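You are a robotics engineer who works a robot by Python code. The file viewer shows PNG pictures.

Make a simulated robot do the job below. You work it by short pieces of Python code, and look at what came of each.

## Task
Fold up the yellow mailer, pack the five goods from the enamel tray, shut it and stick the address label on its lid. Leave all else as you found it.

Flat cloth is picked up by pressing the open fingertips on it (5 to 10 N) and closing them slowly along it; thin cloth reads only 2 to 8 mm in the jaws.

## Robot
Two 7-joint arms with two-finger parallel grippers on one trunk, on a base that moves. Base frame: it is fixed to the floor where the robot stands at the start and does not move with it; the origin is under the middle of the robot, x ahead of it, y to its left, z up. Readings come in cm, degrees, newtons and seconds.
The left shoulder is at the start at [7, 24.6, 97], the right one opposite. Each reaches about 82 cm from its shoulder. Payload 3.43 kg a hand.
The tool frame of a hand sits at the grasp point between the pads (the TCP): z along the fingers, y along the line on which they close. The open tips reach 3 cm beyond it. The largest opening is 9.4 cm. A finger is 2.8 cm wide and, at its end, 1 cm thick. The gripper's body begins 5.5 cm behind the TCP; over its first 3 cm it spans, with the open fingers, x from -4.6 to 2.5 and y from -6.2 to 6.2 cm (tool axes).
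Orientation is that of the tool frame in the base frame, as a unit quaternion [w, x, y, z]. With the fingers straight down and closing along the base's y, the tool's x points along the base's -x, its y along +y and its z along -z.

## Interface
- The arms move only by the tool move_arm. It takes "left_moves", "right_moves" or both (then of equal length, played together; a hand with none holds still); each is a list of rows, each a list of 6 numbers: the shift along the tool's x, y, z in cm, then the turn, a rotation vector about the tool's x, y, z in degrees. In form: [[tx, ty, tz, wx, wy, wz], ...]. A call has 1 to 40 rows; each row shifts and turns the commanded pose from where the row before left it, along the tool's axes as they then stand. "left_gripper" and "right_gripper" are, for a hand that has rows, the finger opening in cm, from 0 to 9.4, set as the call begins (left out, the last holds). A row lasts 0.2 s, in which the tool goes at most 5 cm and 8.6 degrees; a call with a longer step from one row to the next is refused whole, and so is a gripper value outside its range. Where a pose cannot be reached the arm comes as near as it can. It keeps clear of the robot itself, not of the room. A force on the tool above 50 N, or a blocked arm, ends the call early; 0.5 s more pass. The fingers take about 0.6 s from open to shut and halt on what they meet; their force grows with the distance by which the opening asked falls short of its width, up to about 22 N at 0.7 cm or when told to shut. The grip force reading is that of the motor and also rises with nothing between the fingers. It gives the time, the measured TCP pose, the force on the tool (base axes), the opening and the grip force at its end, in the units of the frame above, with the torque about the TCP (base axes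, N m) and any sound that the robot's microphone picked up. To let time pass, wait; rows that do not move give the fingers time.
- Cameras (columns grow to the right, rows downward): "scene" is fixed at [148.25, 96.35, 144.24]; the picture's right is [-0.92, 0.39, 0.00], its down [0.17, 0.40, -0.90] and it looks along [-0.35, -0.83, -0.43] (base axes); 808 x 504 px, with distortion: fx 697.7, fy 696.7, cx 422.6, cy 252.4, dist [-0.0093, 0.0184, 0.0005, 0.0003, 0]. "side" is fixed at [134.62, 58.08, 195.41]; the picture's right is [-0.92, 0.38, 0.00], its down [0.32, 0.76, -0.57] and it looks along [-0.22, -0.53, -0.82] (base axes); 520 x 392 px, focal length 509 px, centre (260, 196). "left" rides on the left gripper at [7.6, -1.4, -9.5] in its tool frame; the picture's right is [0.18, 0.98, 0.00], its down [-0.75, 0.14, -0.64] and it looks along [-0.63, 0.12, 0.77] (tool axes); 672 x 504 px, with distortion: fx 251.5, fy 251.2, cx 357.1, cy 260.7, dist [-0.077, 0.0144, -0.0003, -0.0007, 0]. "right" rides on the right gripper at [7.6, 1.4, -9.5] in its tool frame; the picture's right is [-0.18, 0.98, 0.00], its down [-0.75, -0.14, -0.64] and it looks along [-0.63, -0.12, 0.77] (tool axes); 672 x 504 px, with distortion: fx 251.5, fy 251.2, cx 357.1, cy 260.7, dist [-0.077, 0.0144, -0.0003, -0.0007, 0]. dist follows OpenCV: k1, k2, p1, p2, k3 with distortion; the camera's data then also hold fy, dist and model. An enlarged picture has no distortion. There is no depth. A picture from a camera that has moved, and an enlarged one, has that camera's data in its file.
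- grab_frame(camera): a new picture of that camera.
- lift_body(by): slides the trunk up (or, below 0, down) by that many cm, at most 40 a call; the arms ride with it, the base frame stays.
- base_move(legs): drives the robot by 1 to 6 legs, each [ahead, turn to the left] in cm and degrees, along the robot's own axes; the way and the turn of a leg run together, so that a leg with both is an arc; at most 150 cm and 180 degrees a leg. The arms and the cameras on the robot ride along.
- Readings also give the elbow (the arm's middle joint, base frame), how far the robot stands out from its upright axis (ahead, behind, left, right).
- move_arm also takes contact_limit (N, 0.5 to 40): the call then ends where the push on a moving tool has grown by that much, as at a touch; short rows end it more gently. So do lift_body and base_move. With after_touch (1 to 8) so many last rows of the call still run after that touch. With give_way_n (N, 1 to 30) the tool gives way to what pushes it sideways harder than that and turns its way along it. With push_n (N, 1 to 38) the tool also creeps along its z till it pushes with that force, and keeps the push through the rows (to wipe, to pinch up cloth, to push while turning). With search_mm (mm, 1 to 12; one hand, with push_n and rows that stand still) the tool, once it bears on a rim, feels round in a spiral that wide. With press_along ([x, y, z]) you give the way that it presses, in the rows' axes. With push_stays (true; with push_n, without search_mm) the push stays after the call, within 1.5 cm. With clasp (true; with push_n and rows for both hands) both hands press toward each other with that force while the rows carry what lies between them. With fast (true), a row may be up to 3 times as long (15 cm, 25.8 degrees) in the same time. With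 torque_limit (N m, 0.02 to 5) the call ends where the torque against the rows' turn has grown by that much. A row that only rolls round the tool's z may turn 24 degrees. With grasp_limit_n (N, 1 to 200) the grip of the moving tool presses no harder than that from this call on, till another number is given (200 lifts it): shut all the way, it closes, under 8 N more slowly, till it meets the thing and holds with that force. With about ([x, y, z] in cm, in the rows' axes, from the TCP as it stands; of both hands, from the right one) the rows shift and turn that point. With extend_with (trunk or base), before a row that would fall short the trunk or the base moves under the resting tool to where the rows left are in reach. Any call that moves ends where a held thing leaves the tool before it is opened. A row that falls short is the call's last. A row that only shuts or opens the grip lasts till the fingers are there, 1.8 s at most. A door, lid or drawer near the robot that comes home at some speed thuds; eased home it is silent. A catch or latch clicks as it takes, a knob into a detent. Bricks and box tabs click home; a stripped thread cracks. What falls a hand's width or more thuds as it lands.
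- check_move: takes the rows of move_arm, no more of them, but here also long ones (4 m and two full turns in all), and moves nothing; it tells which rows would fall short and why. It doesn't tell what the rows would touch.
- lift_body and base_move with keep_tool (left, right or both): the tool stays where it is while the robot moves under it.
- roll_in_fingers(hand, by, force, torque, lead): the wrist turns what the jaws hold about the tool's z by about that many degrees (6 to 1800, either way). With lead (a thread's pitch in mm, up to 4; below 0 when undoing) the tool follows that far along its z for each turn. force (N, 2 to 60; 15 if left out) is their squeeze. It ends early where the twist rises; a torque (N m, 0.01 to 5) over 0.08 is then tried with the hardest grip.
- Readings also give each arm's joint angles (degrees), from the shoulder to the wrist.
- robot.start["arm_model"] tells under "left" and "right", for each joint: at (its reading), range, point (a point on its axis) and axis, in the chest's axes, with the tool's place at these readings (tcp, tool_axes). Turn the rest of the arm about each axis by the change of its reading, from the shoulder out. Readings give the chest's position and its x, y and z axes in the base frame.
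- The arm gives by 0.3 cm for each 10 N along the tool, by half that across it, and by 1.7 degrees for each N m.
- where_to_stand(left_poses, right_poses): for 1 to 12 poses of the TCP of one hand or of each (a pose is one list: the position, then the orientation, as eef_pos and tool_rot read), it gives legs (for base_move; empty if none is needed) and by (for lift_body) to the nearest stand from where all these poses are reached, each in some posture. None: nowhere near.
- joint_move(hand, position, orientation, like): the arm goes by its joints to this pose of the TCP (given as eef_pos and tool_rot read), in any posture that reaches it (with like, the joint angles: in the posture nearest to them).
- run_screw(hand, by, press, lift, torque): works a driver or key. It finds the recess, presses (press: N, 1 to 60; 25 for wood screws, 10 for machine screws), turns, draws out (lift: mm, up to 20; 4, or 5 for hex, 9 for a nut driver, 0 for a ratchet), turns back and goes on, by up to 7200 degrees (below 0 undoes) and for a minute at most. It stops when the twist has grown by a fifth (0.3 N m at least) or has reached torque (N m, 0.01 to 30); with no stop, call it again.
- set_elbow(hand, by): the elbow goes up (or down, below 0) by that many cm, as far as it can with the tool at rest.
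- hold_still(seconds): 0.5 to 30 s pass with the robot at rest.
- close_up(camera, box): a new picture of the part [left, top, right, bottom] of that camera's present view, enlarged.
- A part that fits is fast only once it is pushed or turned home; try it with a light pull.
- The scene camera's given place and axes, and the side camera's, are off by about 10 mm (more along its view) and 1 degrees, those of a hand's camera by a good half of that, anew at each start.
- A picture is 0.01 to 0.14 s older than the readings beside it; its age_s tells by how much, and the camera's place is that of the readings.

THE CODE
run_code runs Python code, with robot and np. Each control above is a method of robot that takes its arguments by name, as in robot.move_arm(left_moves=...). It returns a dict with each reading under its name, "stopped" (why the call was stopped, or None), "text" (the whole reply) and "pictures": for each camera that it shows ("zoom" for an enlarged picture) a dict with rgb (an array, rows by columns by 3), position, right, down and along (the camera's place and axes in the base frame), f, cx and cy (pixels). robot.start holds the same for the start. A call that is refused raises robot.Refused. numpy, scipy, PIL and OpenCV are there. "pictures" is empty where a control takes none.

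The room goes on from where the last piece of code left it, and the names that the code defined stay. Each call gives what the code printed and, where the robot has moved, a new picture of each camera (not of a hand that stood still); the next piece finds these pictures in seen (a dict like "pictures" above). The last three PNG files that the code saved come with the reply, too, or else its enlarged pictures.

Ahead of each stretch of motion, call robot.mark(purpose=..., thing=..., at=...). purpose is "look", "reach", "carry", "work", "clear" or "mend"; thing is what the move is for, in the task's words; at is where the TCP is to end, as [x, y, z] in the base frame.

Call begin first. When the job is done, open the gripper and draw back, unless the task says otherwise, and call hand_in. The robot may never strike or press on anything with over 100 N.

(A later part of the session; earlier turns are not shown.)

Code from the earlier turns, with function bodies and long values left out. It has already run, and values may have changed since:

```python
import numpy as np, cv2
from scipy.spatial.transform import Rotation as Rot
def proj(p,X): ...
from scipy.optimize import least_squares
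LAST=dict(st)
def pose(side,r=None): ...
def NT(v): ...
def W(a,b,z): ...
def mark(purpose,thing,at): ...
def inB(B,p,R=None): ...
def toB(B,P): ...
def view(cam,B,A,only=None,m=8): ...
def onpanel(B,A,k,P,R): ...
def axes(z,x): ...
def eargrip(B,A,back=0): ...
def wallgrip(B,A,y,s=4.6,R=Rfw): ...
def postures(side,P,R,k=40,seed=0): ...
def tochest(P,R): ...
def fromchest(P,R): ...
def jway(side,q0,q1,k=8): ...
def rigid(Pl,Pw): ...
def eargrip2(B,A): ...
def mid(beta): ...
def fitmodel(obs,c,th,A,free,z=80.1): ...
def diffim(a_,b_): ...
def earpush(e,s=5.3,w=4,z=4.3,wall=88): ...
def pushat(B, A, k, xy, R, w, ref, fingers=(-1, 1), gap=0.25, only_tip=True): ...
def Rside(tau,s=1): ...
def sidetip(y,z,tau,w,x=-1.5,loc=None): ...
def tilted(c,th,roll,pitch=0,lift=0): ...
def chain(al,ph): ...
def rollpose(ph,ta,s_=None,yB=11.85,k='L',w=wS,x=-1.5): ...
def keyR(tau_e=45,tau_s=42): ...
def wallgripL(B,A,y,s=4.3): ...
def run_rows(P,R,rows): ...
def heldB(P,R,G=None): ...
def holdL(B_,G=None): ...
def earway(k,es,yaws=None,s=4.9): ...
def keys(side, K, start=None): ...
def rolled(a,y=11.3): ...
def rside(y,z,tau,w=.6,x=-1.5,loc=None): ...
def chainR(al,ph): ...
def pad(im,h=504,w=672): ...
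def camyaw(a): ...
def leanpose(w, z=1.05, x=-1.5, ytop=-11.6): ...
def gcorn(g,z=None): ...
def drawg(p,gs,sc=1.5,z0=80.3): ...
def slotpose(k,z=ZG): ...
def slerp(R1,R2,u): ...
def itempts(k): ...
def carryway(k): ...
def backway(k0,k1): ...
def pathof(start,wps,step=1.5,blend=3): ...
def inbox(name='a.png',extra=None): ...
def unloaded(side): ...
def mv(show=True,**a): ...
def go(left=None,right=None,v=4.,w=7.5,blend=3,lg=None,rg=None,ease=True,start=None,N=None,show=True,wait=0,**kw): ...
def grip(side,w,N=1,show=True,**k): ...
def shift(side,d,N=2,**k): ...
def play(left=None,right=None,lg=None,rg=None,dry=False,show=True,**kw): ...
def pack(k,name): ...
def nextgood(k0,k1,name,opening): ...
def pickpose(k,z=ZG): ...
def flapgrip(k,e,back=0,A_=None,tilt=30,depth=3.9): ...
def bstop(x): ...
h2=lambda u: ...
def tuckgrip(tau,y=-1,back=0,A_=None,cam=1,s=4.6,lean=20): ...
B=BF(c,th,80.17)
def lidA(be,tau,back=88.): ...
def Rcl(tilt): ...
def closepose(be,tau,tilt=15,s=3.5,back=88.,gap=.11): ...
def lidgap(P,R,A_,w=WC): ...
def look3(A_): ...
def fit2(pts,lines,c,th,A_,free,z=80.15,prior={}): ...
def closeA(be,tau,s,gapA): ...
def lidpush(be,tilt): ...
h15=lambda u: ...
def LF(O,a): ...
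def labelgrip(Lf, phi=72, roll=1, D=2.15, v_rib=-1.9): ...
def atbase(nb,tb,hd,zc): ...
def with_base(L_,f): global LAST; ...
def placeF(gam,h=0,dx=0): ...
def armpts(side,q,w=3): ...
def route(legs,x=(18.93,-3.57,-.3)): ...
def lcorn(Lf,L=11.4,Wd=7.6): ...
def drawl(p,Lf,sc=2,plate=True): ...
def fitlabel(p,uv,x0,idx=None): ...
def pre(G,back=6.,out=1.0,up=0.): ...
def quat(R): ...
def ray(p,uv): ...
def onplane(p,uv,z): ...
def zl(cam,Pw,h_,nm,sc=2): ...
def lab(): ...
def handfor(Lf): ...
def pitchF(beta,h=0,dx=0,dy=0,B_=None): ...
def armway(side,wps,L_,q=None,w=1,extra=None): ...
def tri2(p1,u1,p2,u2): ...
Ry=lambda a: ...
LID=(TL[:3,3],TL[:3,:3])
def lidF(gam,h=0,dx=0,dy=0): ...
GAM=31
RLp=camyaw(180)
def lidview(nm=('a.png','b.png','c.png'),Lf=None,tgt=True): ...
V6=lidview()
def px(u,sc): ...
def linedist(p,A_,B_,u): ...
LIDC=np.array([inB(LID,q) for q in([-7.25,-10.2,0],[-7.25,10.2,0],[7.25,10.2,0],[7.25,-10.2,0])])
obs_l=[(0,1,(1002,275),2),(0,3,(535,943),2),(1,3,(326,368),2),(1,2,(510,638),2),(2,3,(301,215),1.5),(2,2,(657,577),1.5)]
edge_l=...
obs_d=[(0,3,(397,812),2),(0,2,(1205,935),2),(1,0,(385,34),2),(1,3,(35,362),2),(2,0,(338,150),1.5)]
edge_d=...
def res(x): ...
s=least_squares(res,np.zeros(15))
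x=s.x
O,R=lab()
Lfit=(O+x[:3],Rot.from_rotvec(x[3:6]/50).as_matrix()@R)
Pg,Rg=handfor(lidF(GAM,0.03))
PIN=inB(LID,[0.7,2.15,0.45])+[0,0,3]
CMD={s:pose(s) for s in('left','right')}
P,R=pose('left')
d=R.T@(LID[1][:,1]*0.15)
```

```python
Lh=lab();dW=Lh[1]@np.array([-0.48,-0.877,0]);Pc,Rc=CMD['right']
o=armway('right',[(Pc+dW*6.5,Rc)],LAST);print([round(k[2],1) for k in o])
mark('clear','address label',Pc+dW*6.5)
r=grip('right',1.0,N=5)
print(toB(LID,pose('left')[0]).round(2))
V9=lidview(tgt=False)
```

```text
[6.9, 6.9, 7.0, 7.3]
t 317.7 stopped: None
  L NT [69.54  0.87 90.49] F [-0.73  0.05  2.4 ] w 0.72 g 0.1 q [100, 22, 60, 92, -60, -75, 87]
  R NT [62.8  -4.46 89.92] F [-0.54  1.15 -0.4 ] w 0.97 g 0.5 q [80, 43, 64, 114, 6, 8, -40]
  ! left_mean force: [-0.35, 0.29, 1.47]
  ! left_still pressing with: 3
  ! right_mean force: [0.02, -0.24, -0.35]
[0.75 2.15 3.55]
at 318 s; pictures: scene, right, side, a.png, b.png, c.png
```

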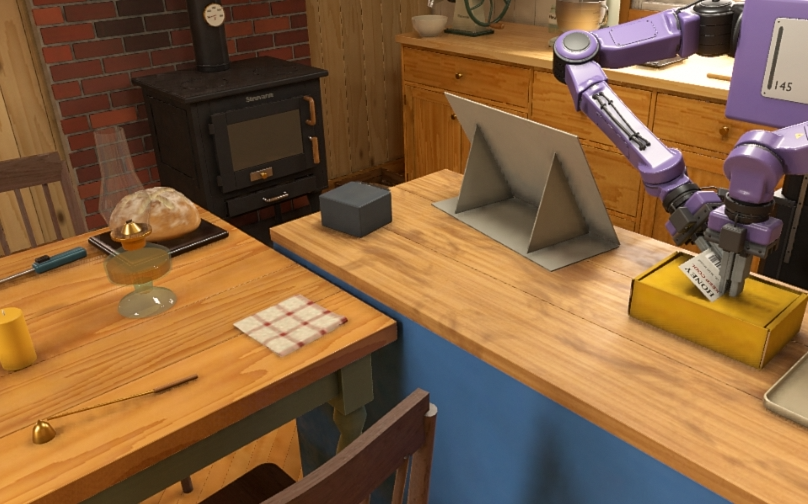

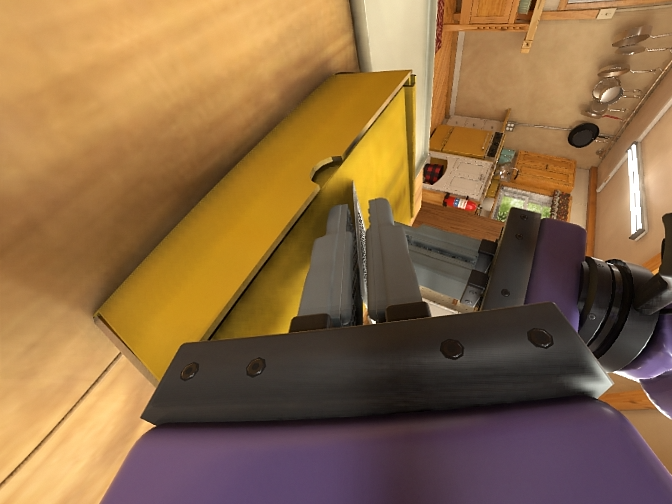

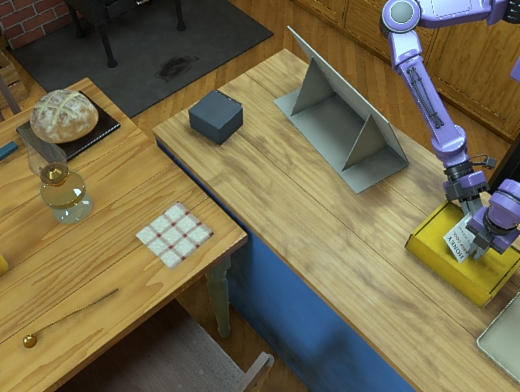

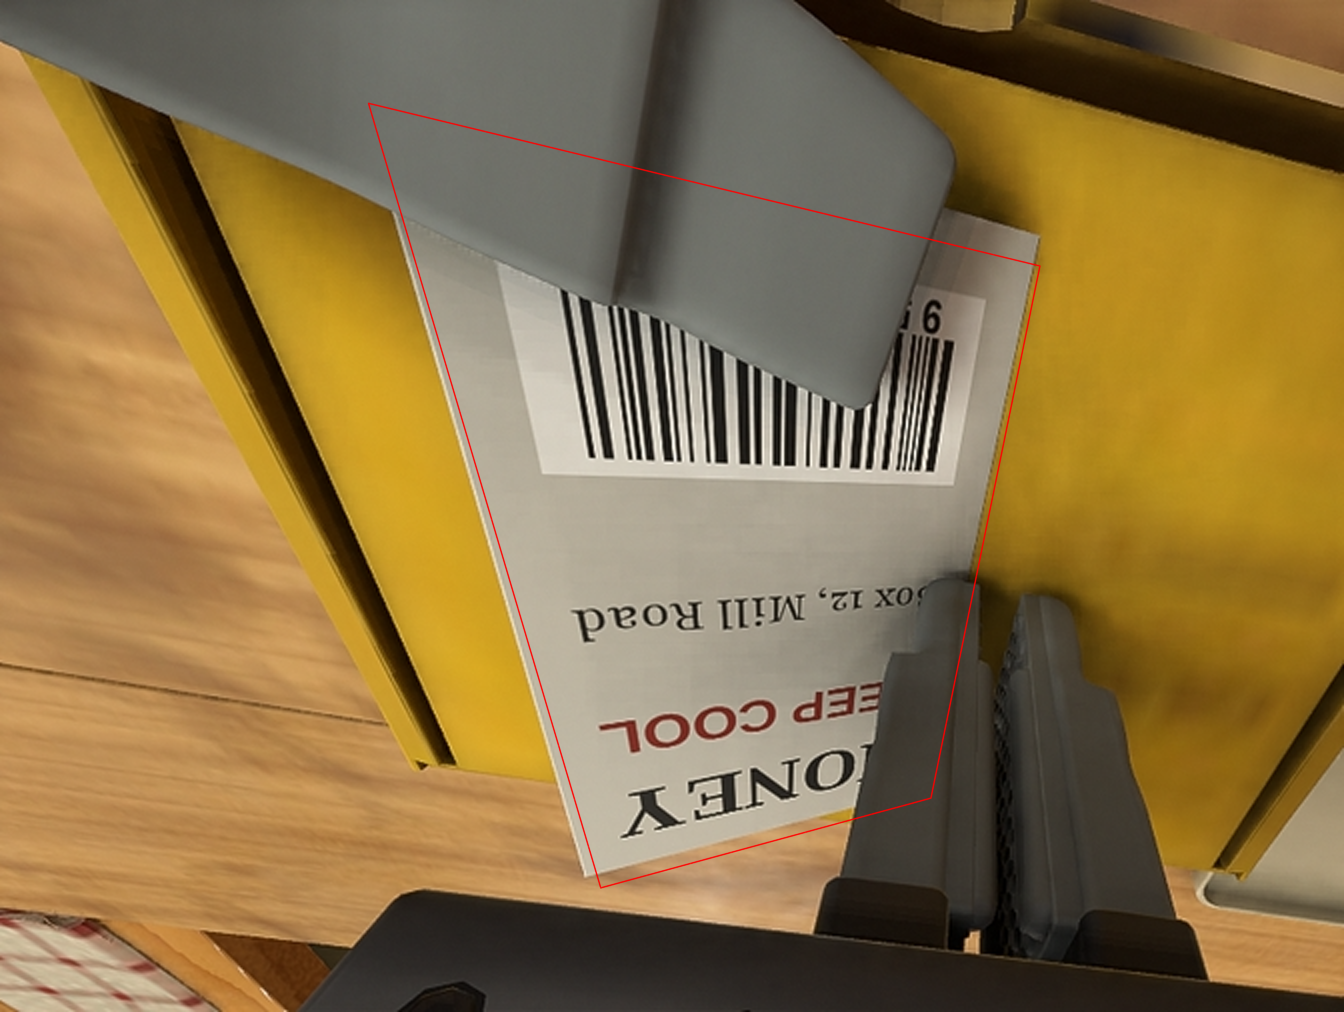

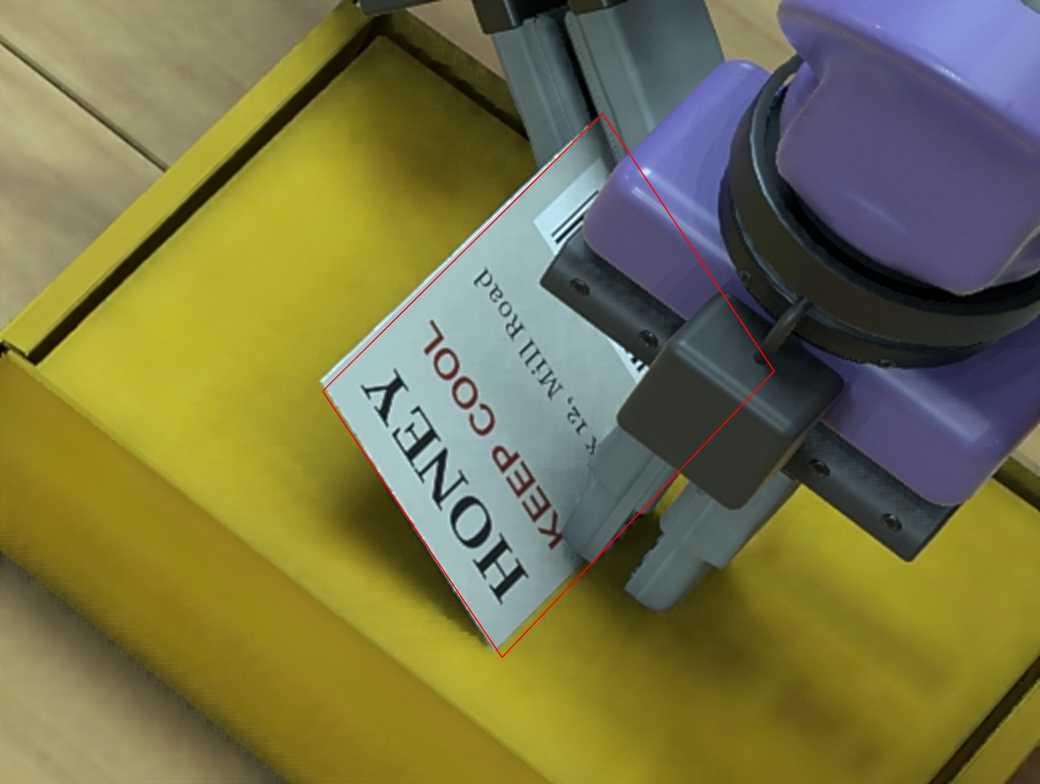

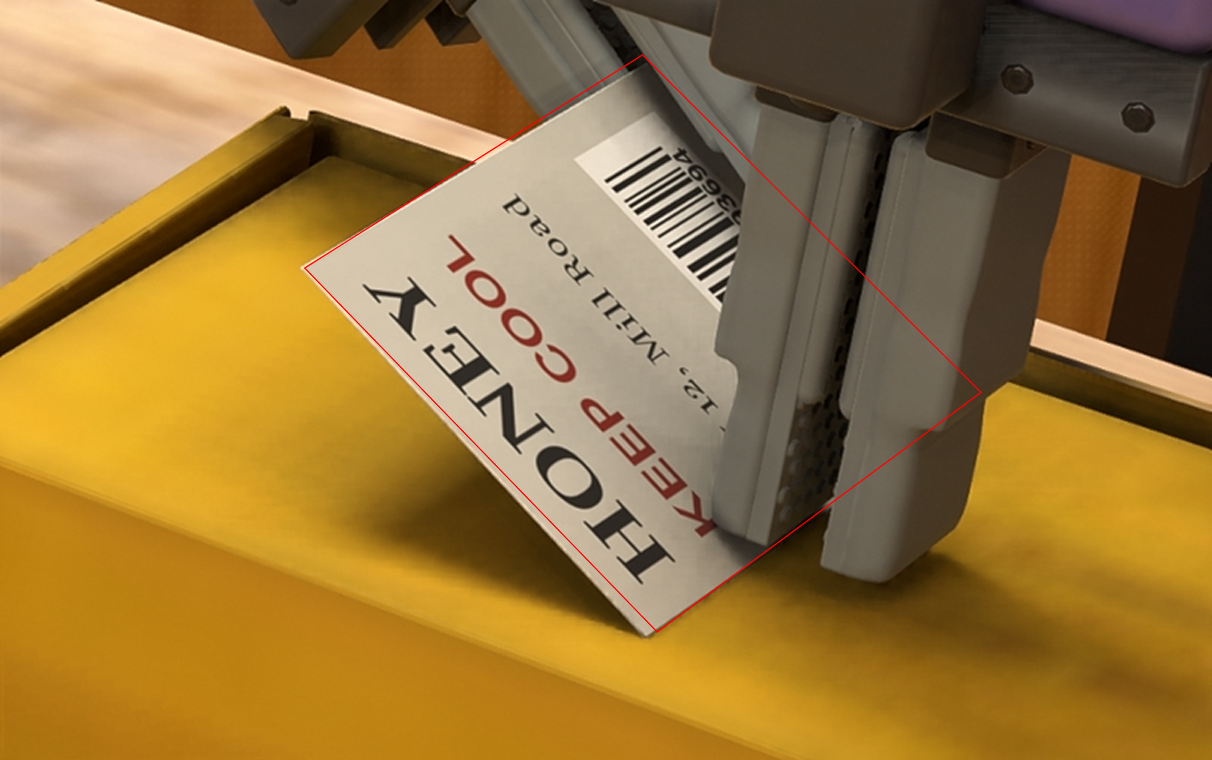

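```python
Pc,Rc=CMD['right']
r=go(right=[(Pc+dW*6.5,Rc)],v=.7)
print(toB(LID,pose('left')[0]).round(2))
V10=lidview(Lf=False)
```

```text
t 320.4 stopped: None
  L NT [69.61  0.91 90.18] F [-0.27  0.42  0.1 ] w 0.72 g 0.1 q [100, 22, 60, 91, -60, -74, 87]
  R NT [59.66 -9.25 92.83] F [-0.09  0.35  0.6 ] w 0.96 g 0.1 q [89, 55, 57, 125, 7, 6, -41]
  ! left_still pressing with: 3
[0.81 2.19 3.24]
at 320 s; pictures: scene, right, left, side, a.png, b.png, c.png
```

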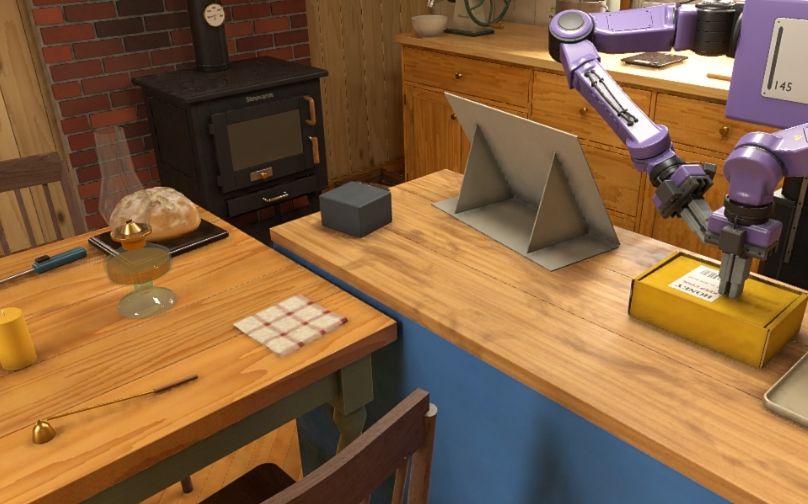

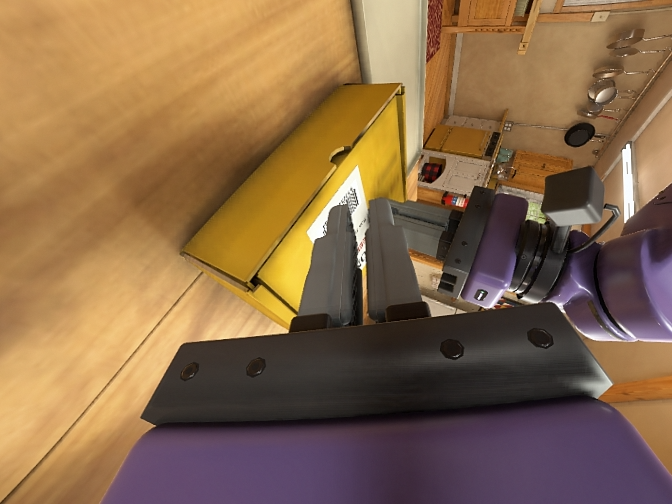

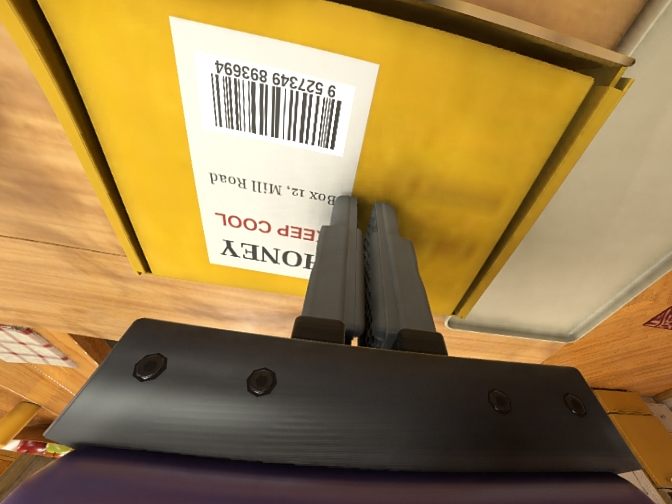

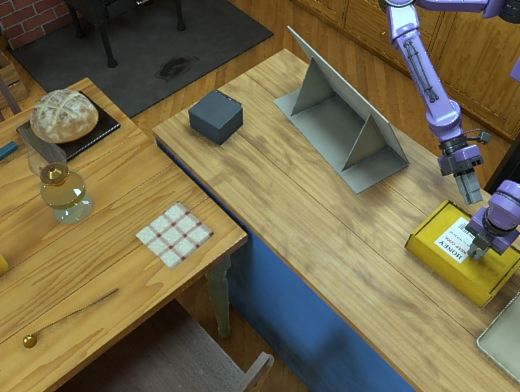

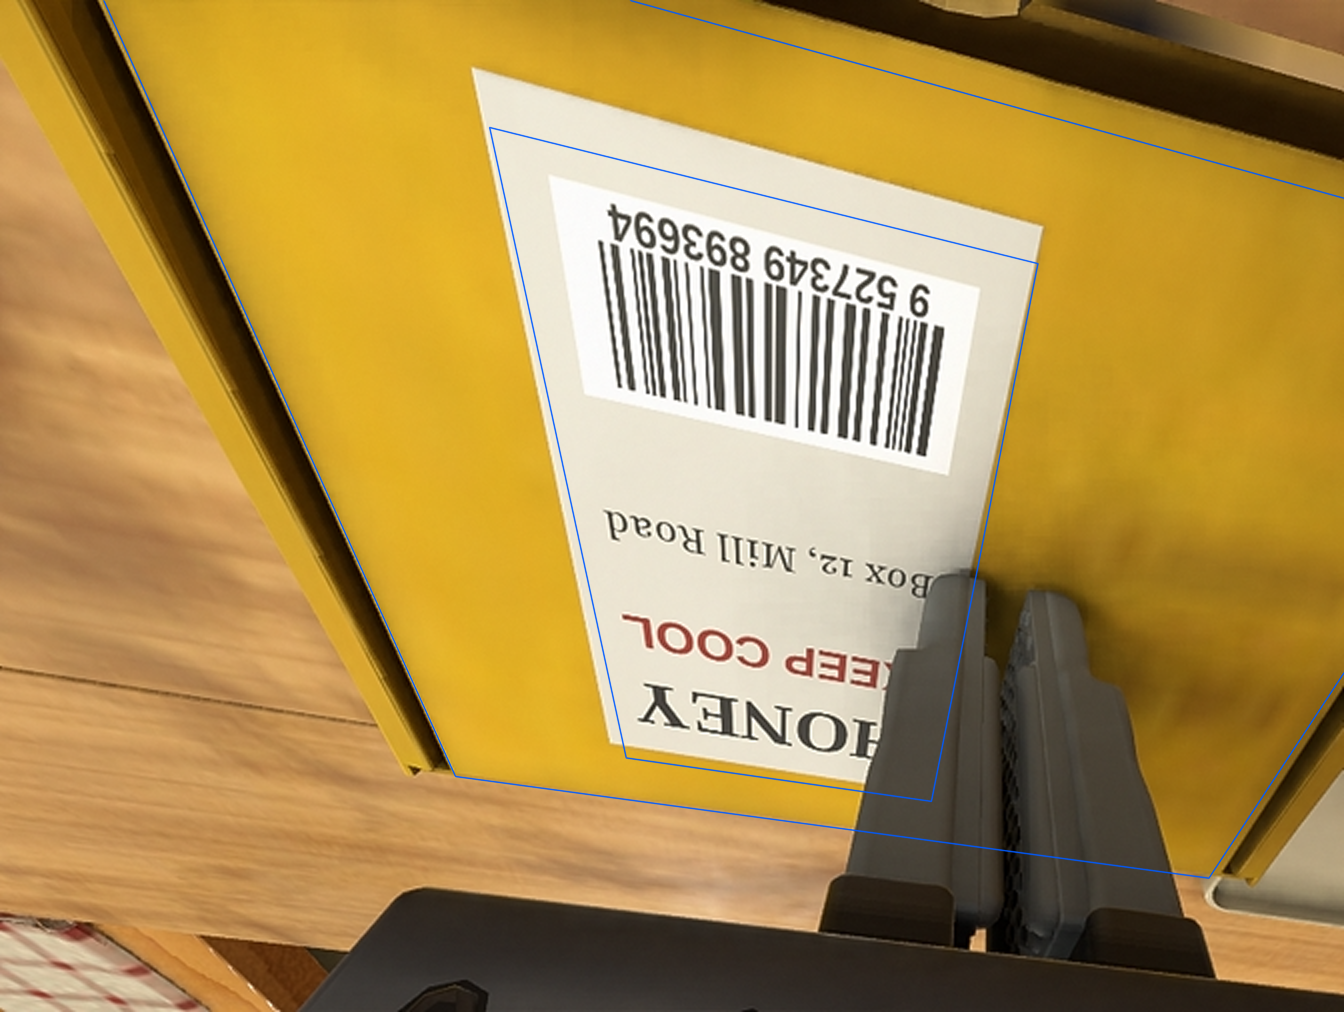

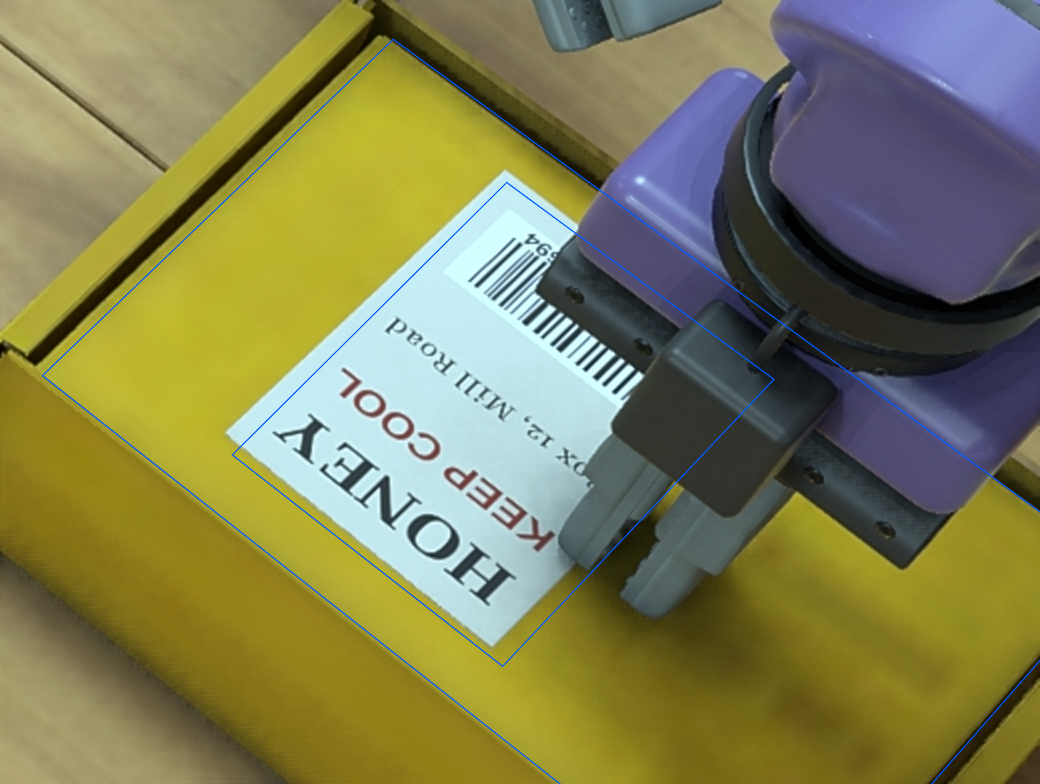

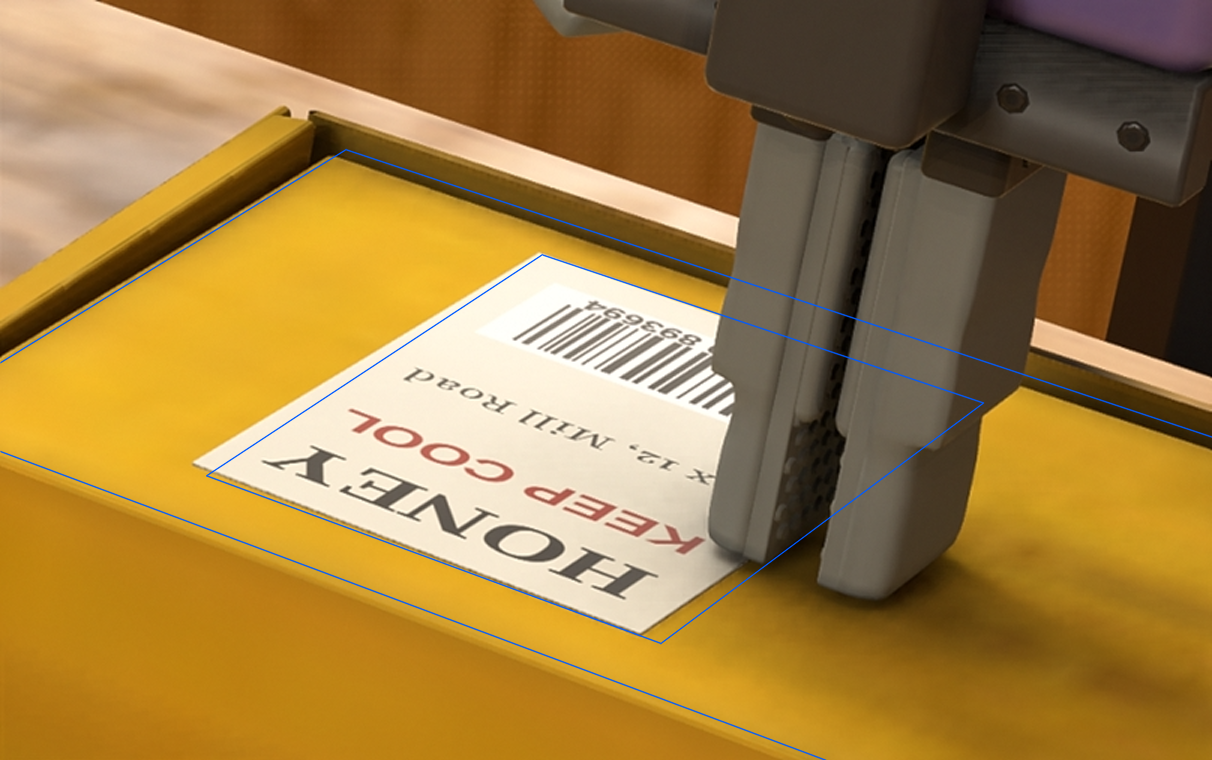

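```python
CMD['left']=pose('left');Pl=pose('left')[0];Pc,Rc=CMD['right']
RLn=LID[1]@B[1].T@RLp
MID=inB(LID,[-0.1,-2.15,3.25])
wR=[(W(54,-12,102),Rc)]
print([round(k[2],1) for k in armway('right',wR,LAST)])
mark('work','address label',MID)
r=go(left=[(Pl+[0,0,1.2],RLp),(MID+[0,0,1.3],RLn),(MID+[0,0,.1],RLn)],right=wR,N=7,blend=.8,rg=4.0)
r=mv(left_moves=[[0]*6]*8,push_n=10)
print(toB(LID,pose('left')[0]).round(2),LAST['left_wrist_torque'])
V11=lidview(Lf=False)
```

```text
[8.7, 10.0, 11.1, 11.9, 12.9, 11.8]
t 322.3 stopped: None
  L NT [68.68 -3.48 90.01] F [ 0.29  0.21 -0.3 ] w 0.72 g 0.0 q [100, 15, 60, 90, -61, -74, 92]
  R NT [ 54.38 -11.66 101.46] F [-0.2  -0.25  0.  ] w 3.96 g 0.0 q [123, 63, 34, 144, 16, 6, -40]
  ! right hand out of reach, approached as far as the arm can: row 7 (row 7: joint 4 at its end (1 is at the shoulder); short by 0.8 cm and 0.0 degrees)
t 324.1 stopped: None
  L NT [68.64 -3.42 90.07] F [-0.17  1.87 10.7 ] w 0.71 g 0.0 q [100, 15, 59, 89, -61, -73, 92]
  R NT [ 54.2  -11.7  101.53] F [-0.4   0.36 -0.2 ] w 3.96 g 0.1 q [123, 63, 34, 144, 16, 6, -40]
  ! left_mean force: [-1.52, 1.13, 8.64]
  ! right_mean force: [0.25, 0.24, 0.01]
[-0.2  -2.13  3.16] [0.03, 0.05, 0.0]
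at 324 s; pictures: scene, right, left, side, a.png, b.png, c.png
```

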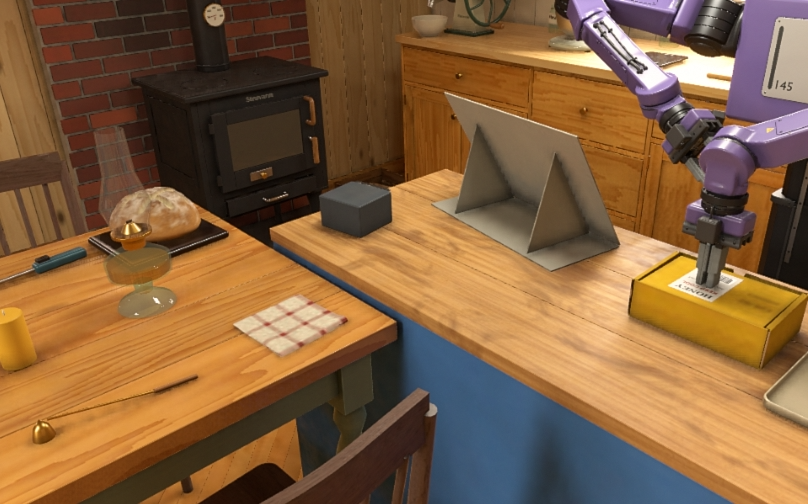

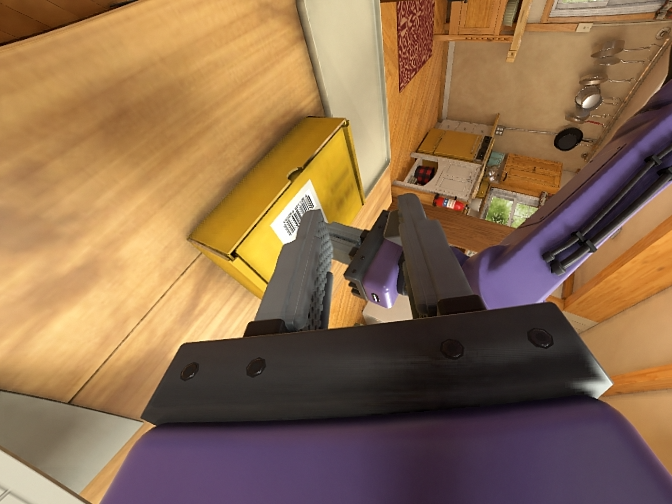

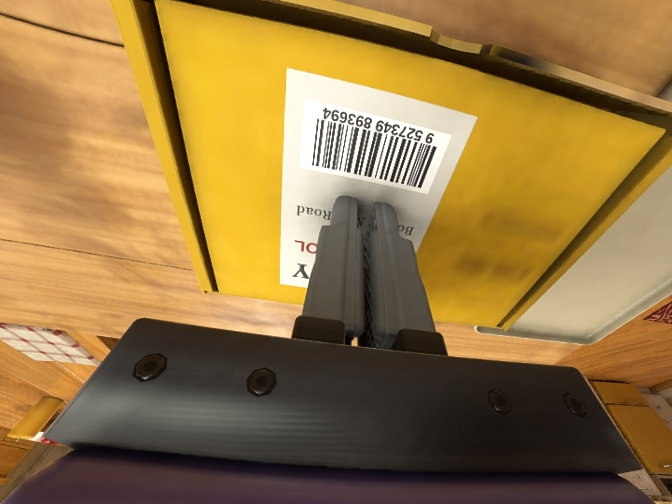

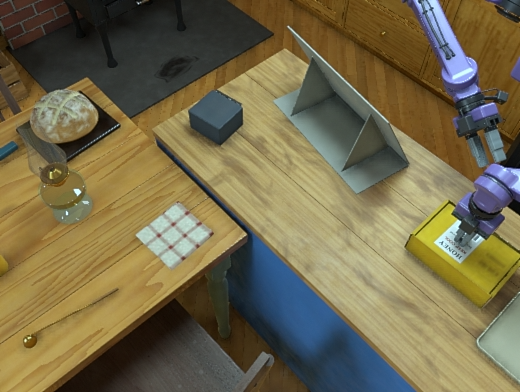

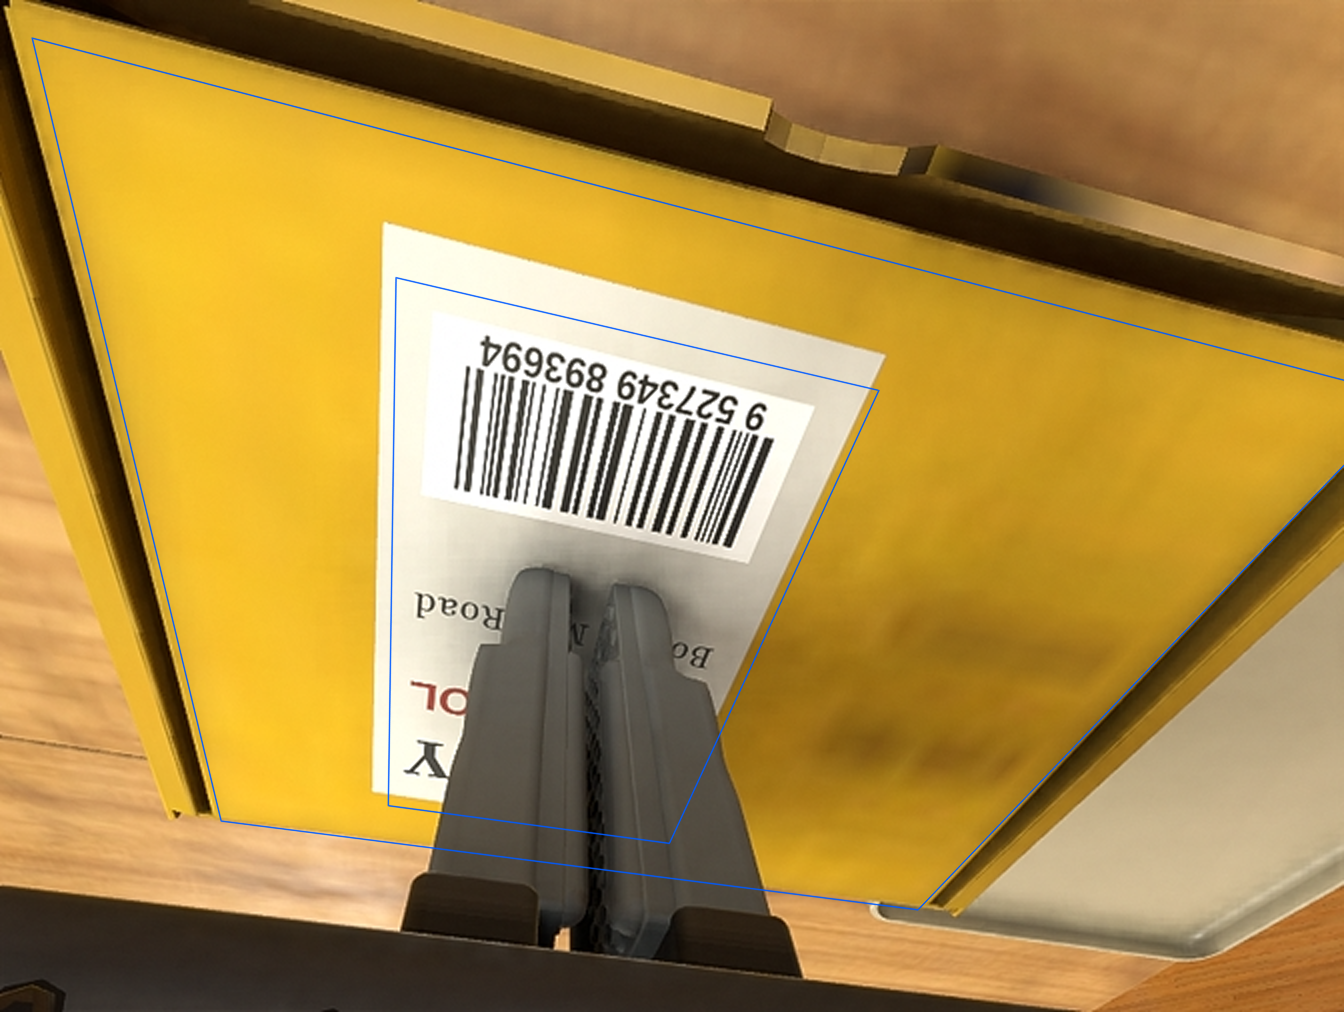

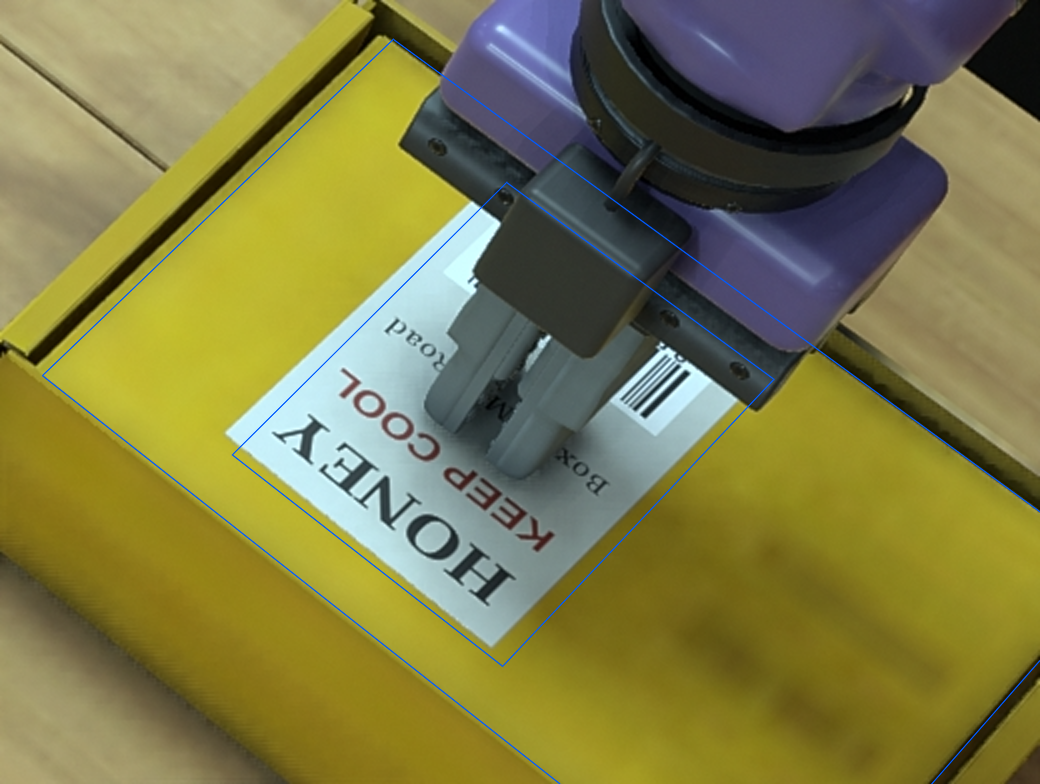

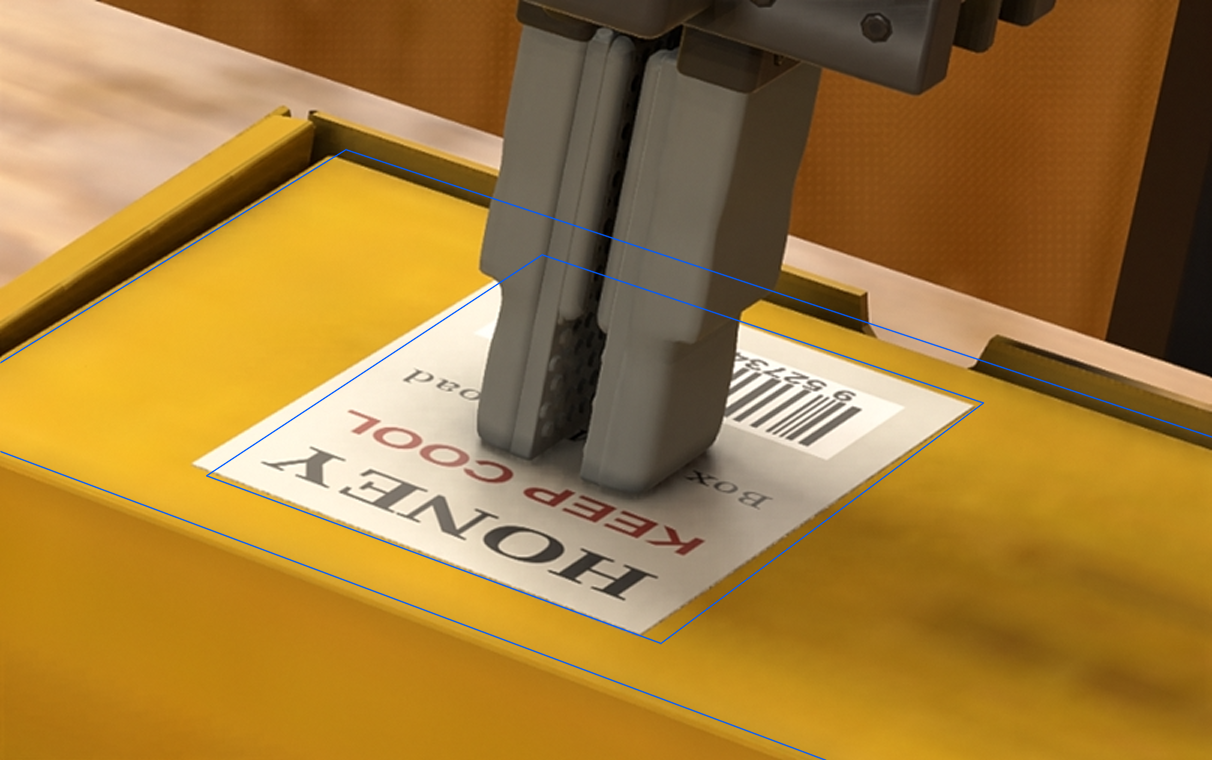

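```python
def wipe(dx,dy=0,N=4,F=4.5,pre=0,post=0,**k):
    P,R=pose('left');d=R.T@(LID[1]@np.array([dx,dy,0]))/N
    r=mv(left_moves=[[0]*6]*pre+[[float(d[0]),float(d[1]),0,0,0,0]]*N+[[0]*6]*post,push_n=F,**k);print(toB(LID,pose('left')[0]).round(2),LAST['left_wrist_torque']);return r
mark('work','address label',inB(LID,[3.8,-2.15,3.15]))
r=wipe(1.1,N=3,pre=2)
V12=lidview(Lf=False)
```

```text
t 325.7 stopped: None
  L NT [69.51 -3.55 90.04] F [-1.56 -0.5   4.4 ] w 0.71 g 0.0 q [99, 14, 60, 87, -60, -74, 90]
  R NT [ 54.22 -11.72 101.53] F [ 0.32 -0.01  0.2 ] w 3.96 g 0.0 q [123, 63, 34, 144, 16, 6, -40]
  ! heard: click, click, click, click, click, click, click, click
[ 0.67 -2.26  3.1 ] [-0.03, 0.0, 0.0]
at 326 s; pictures: scene, left, side, a.png, b.png, c.png
```

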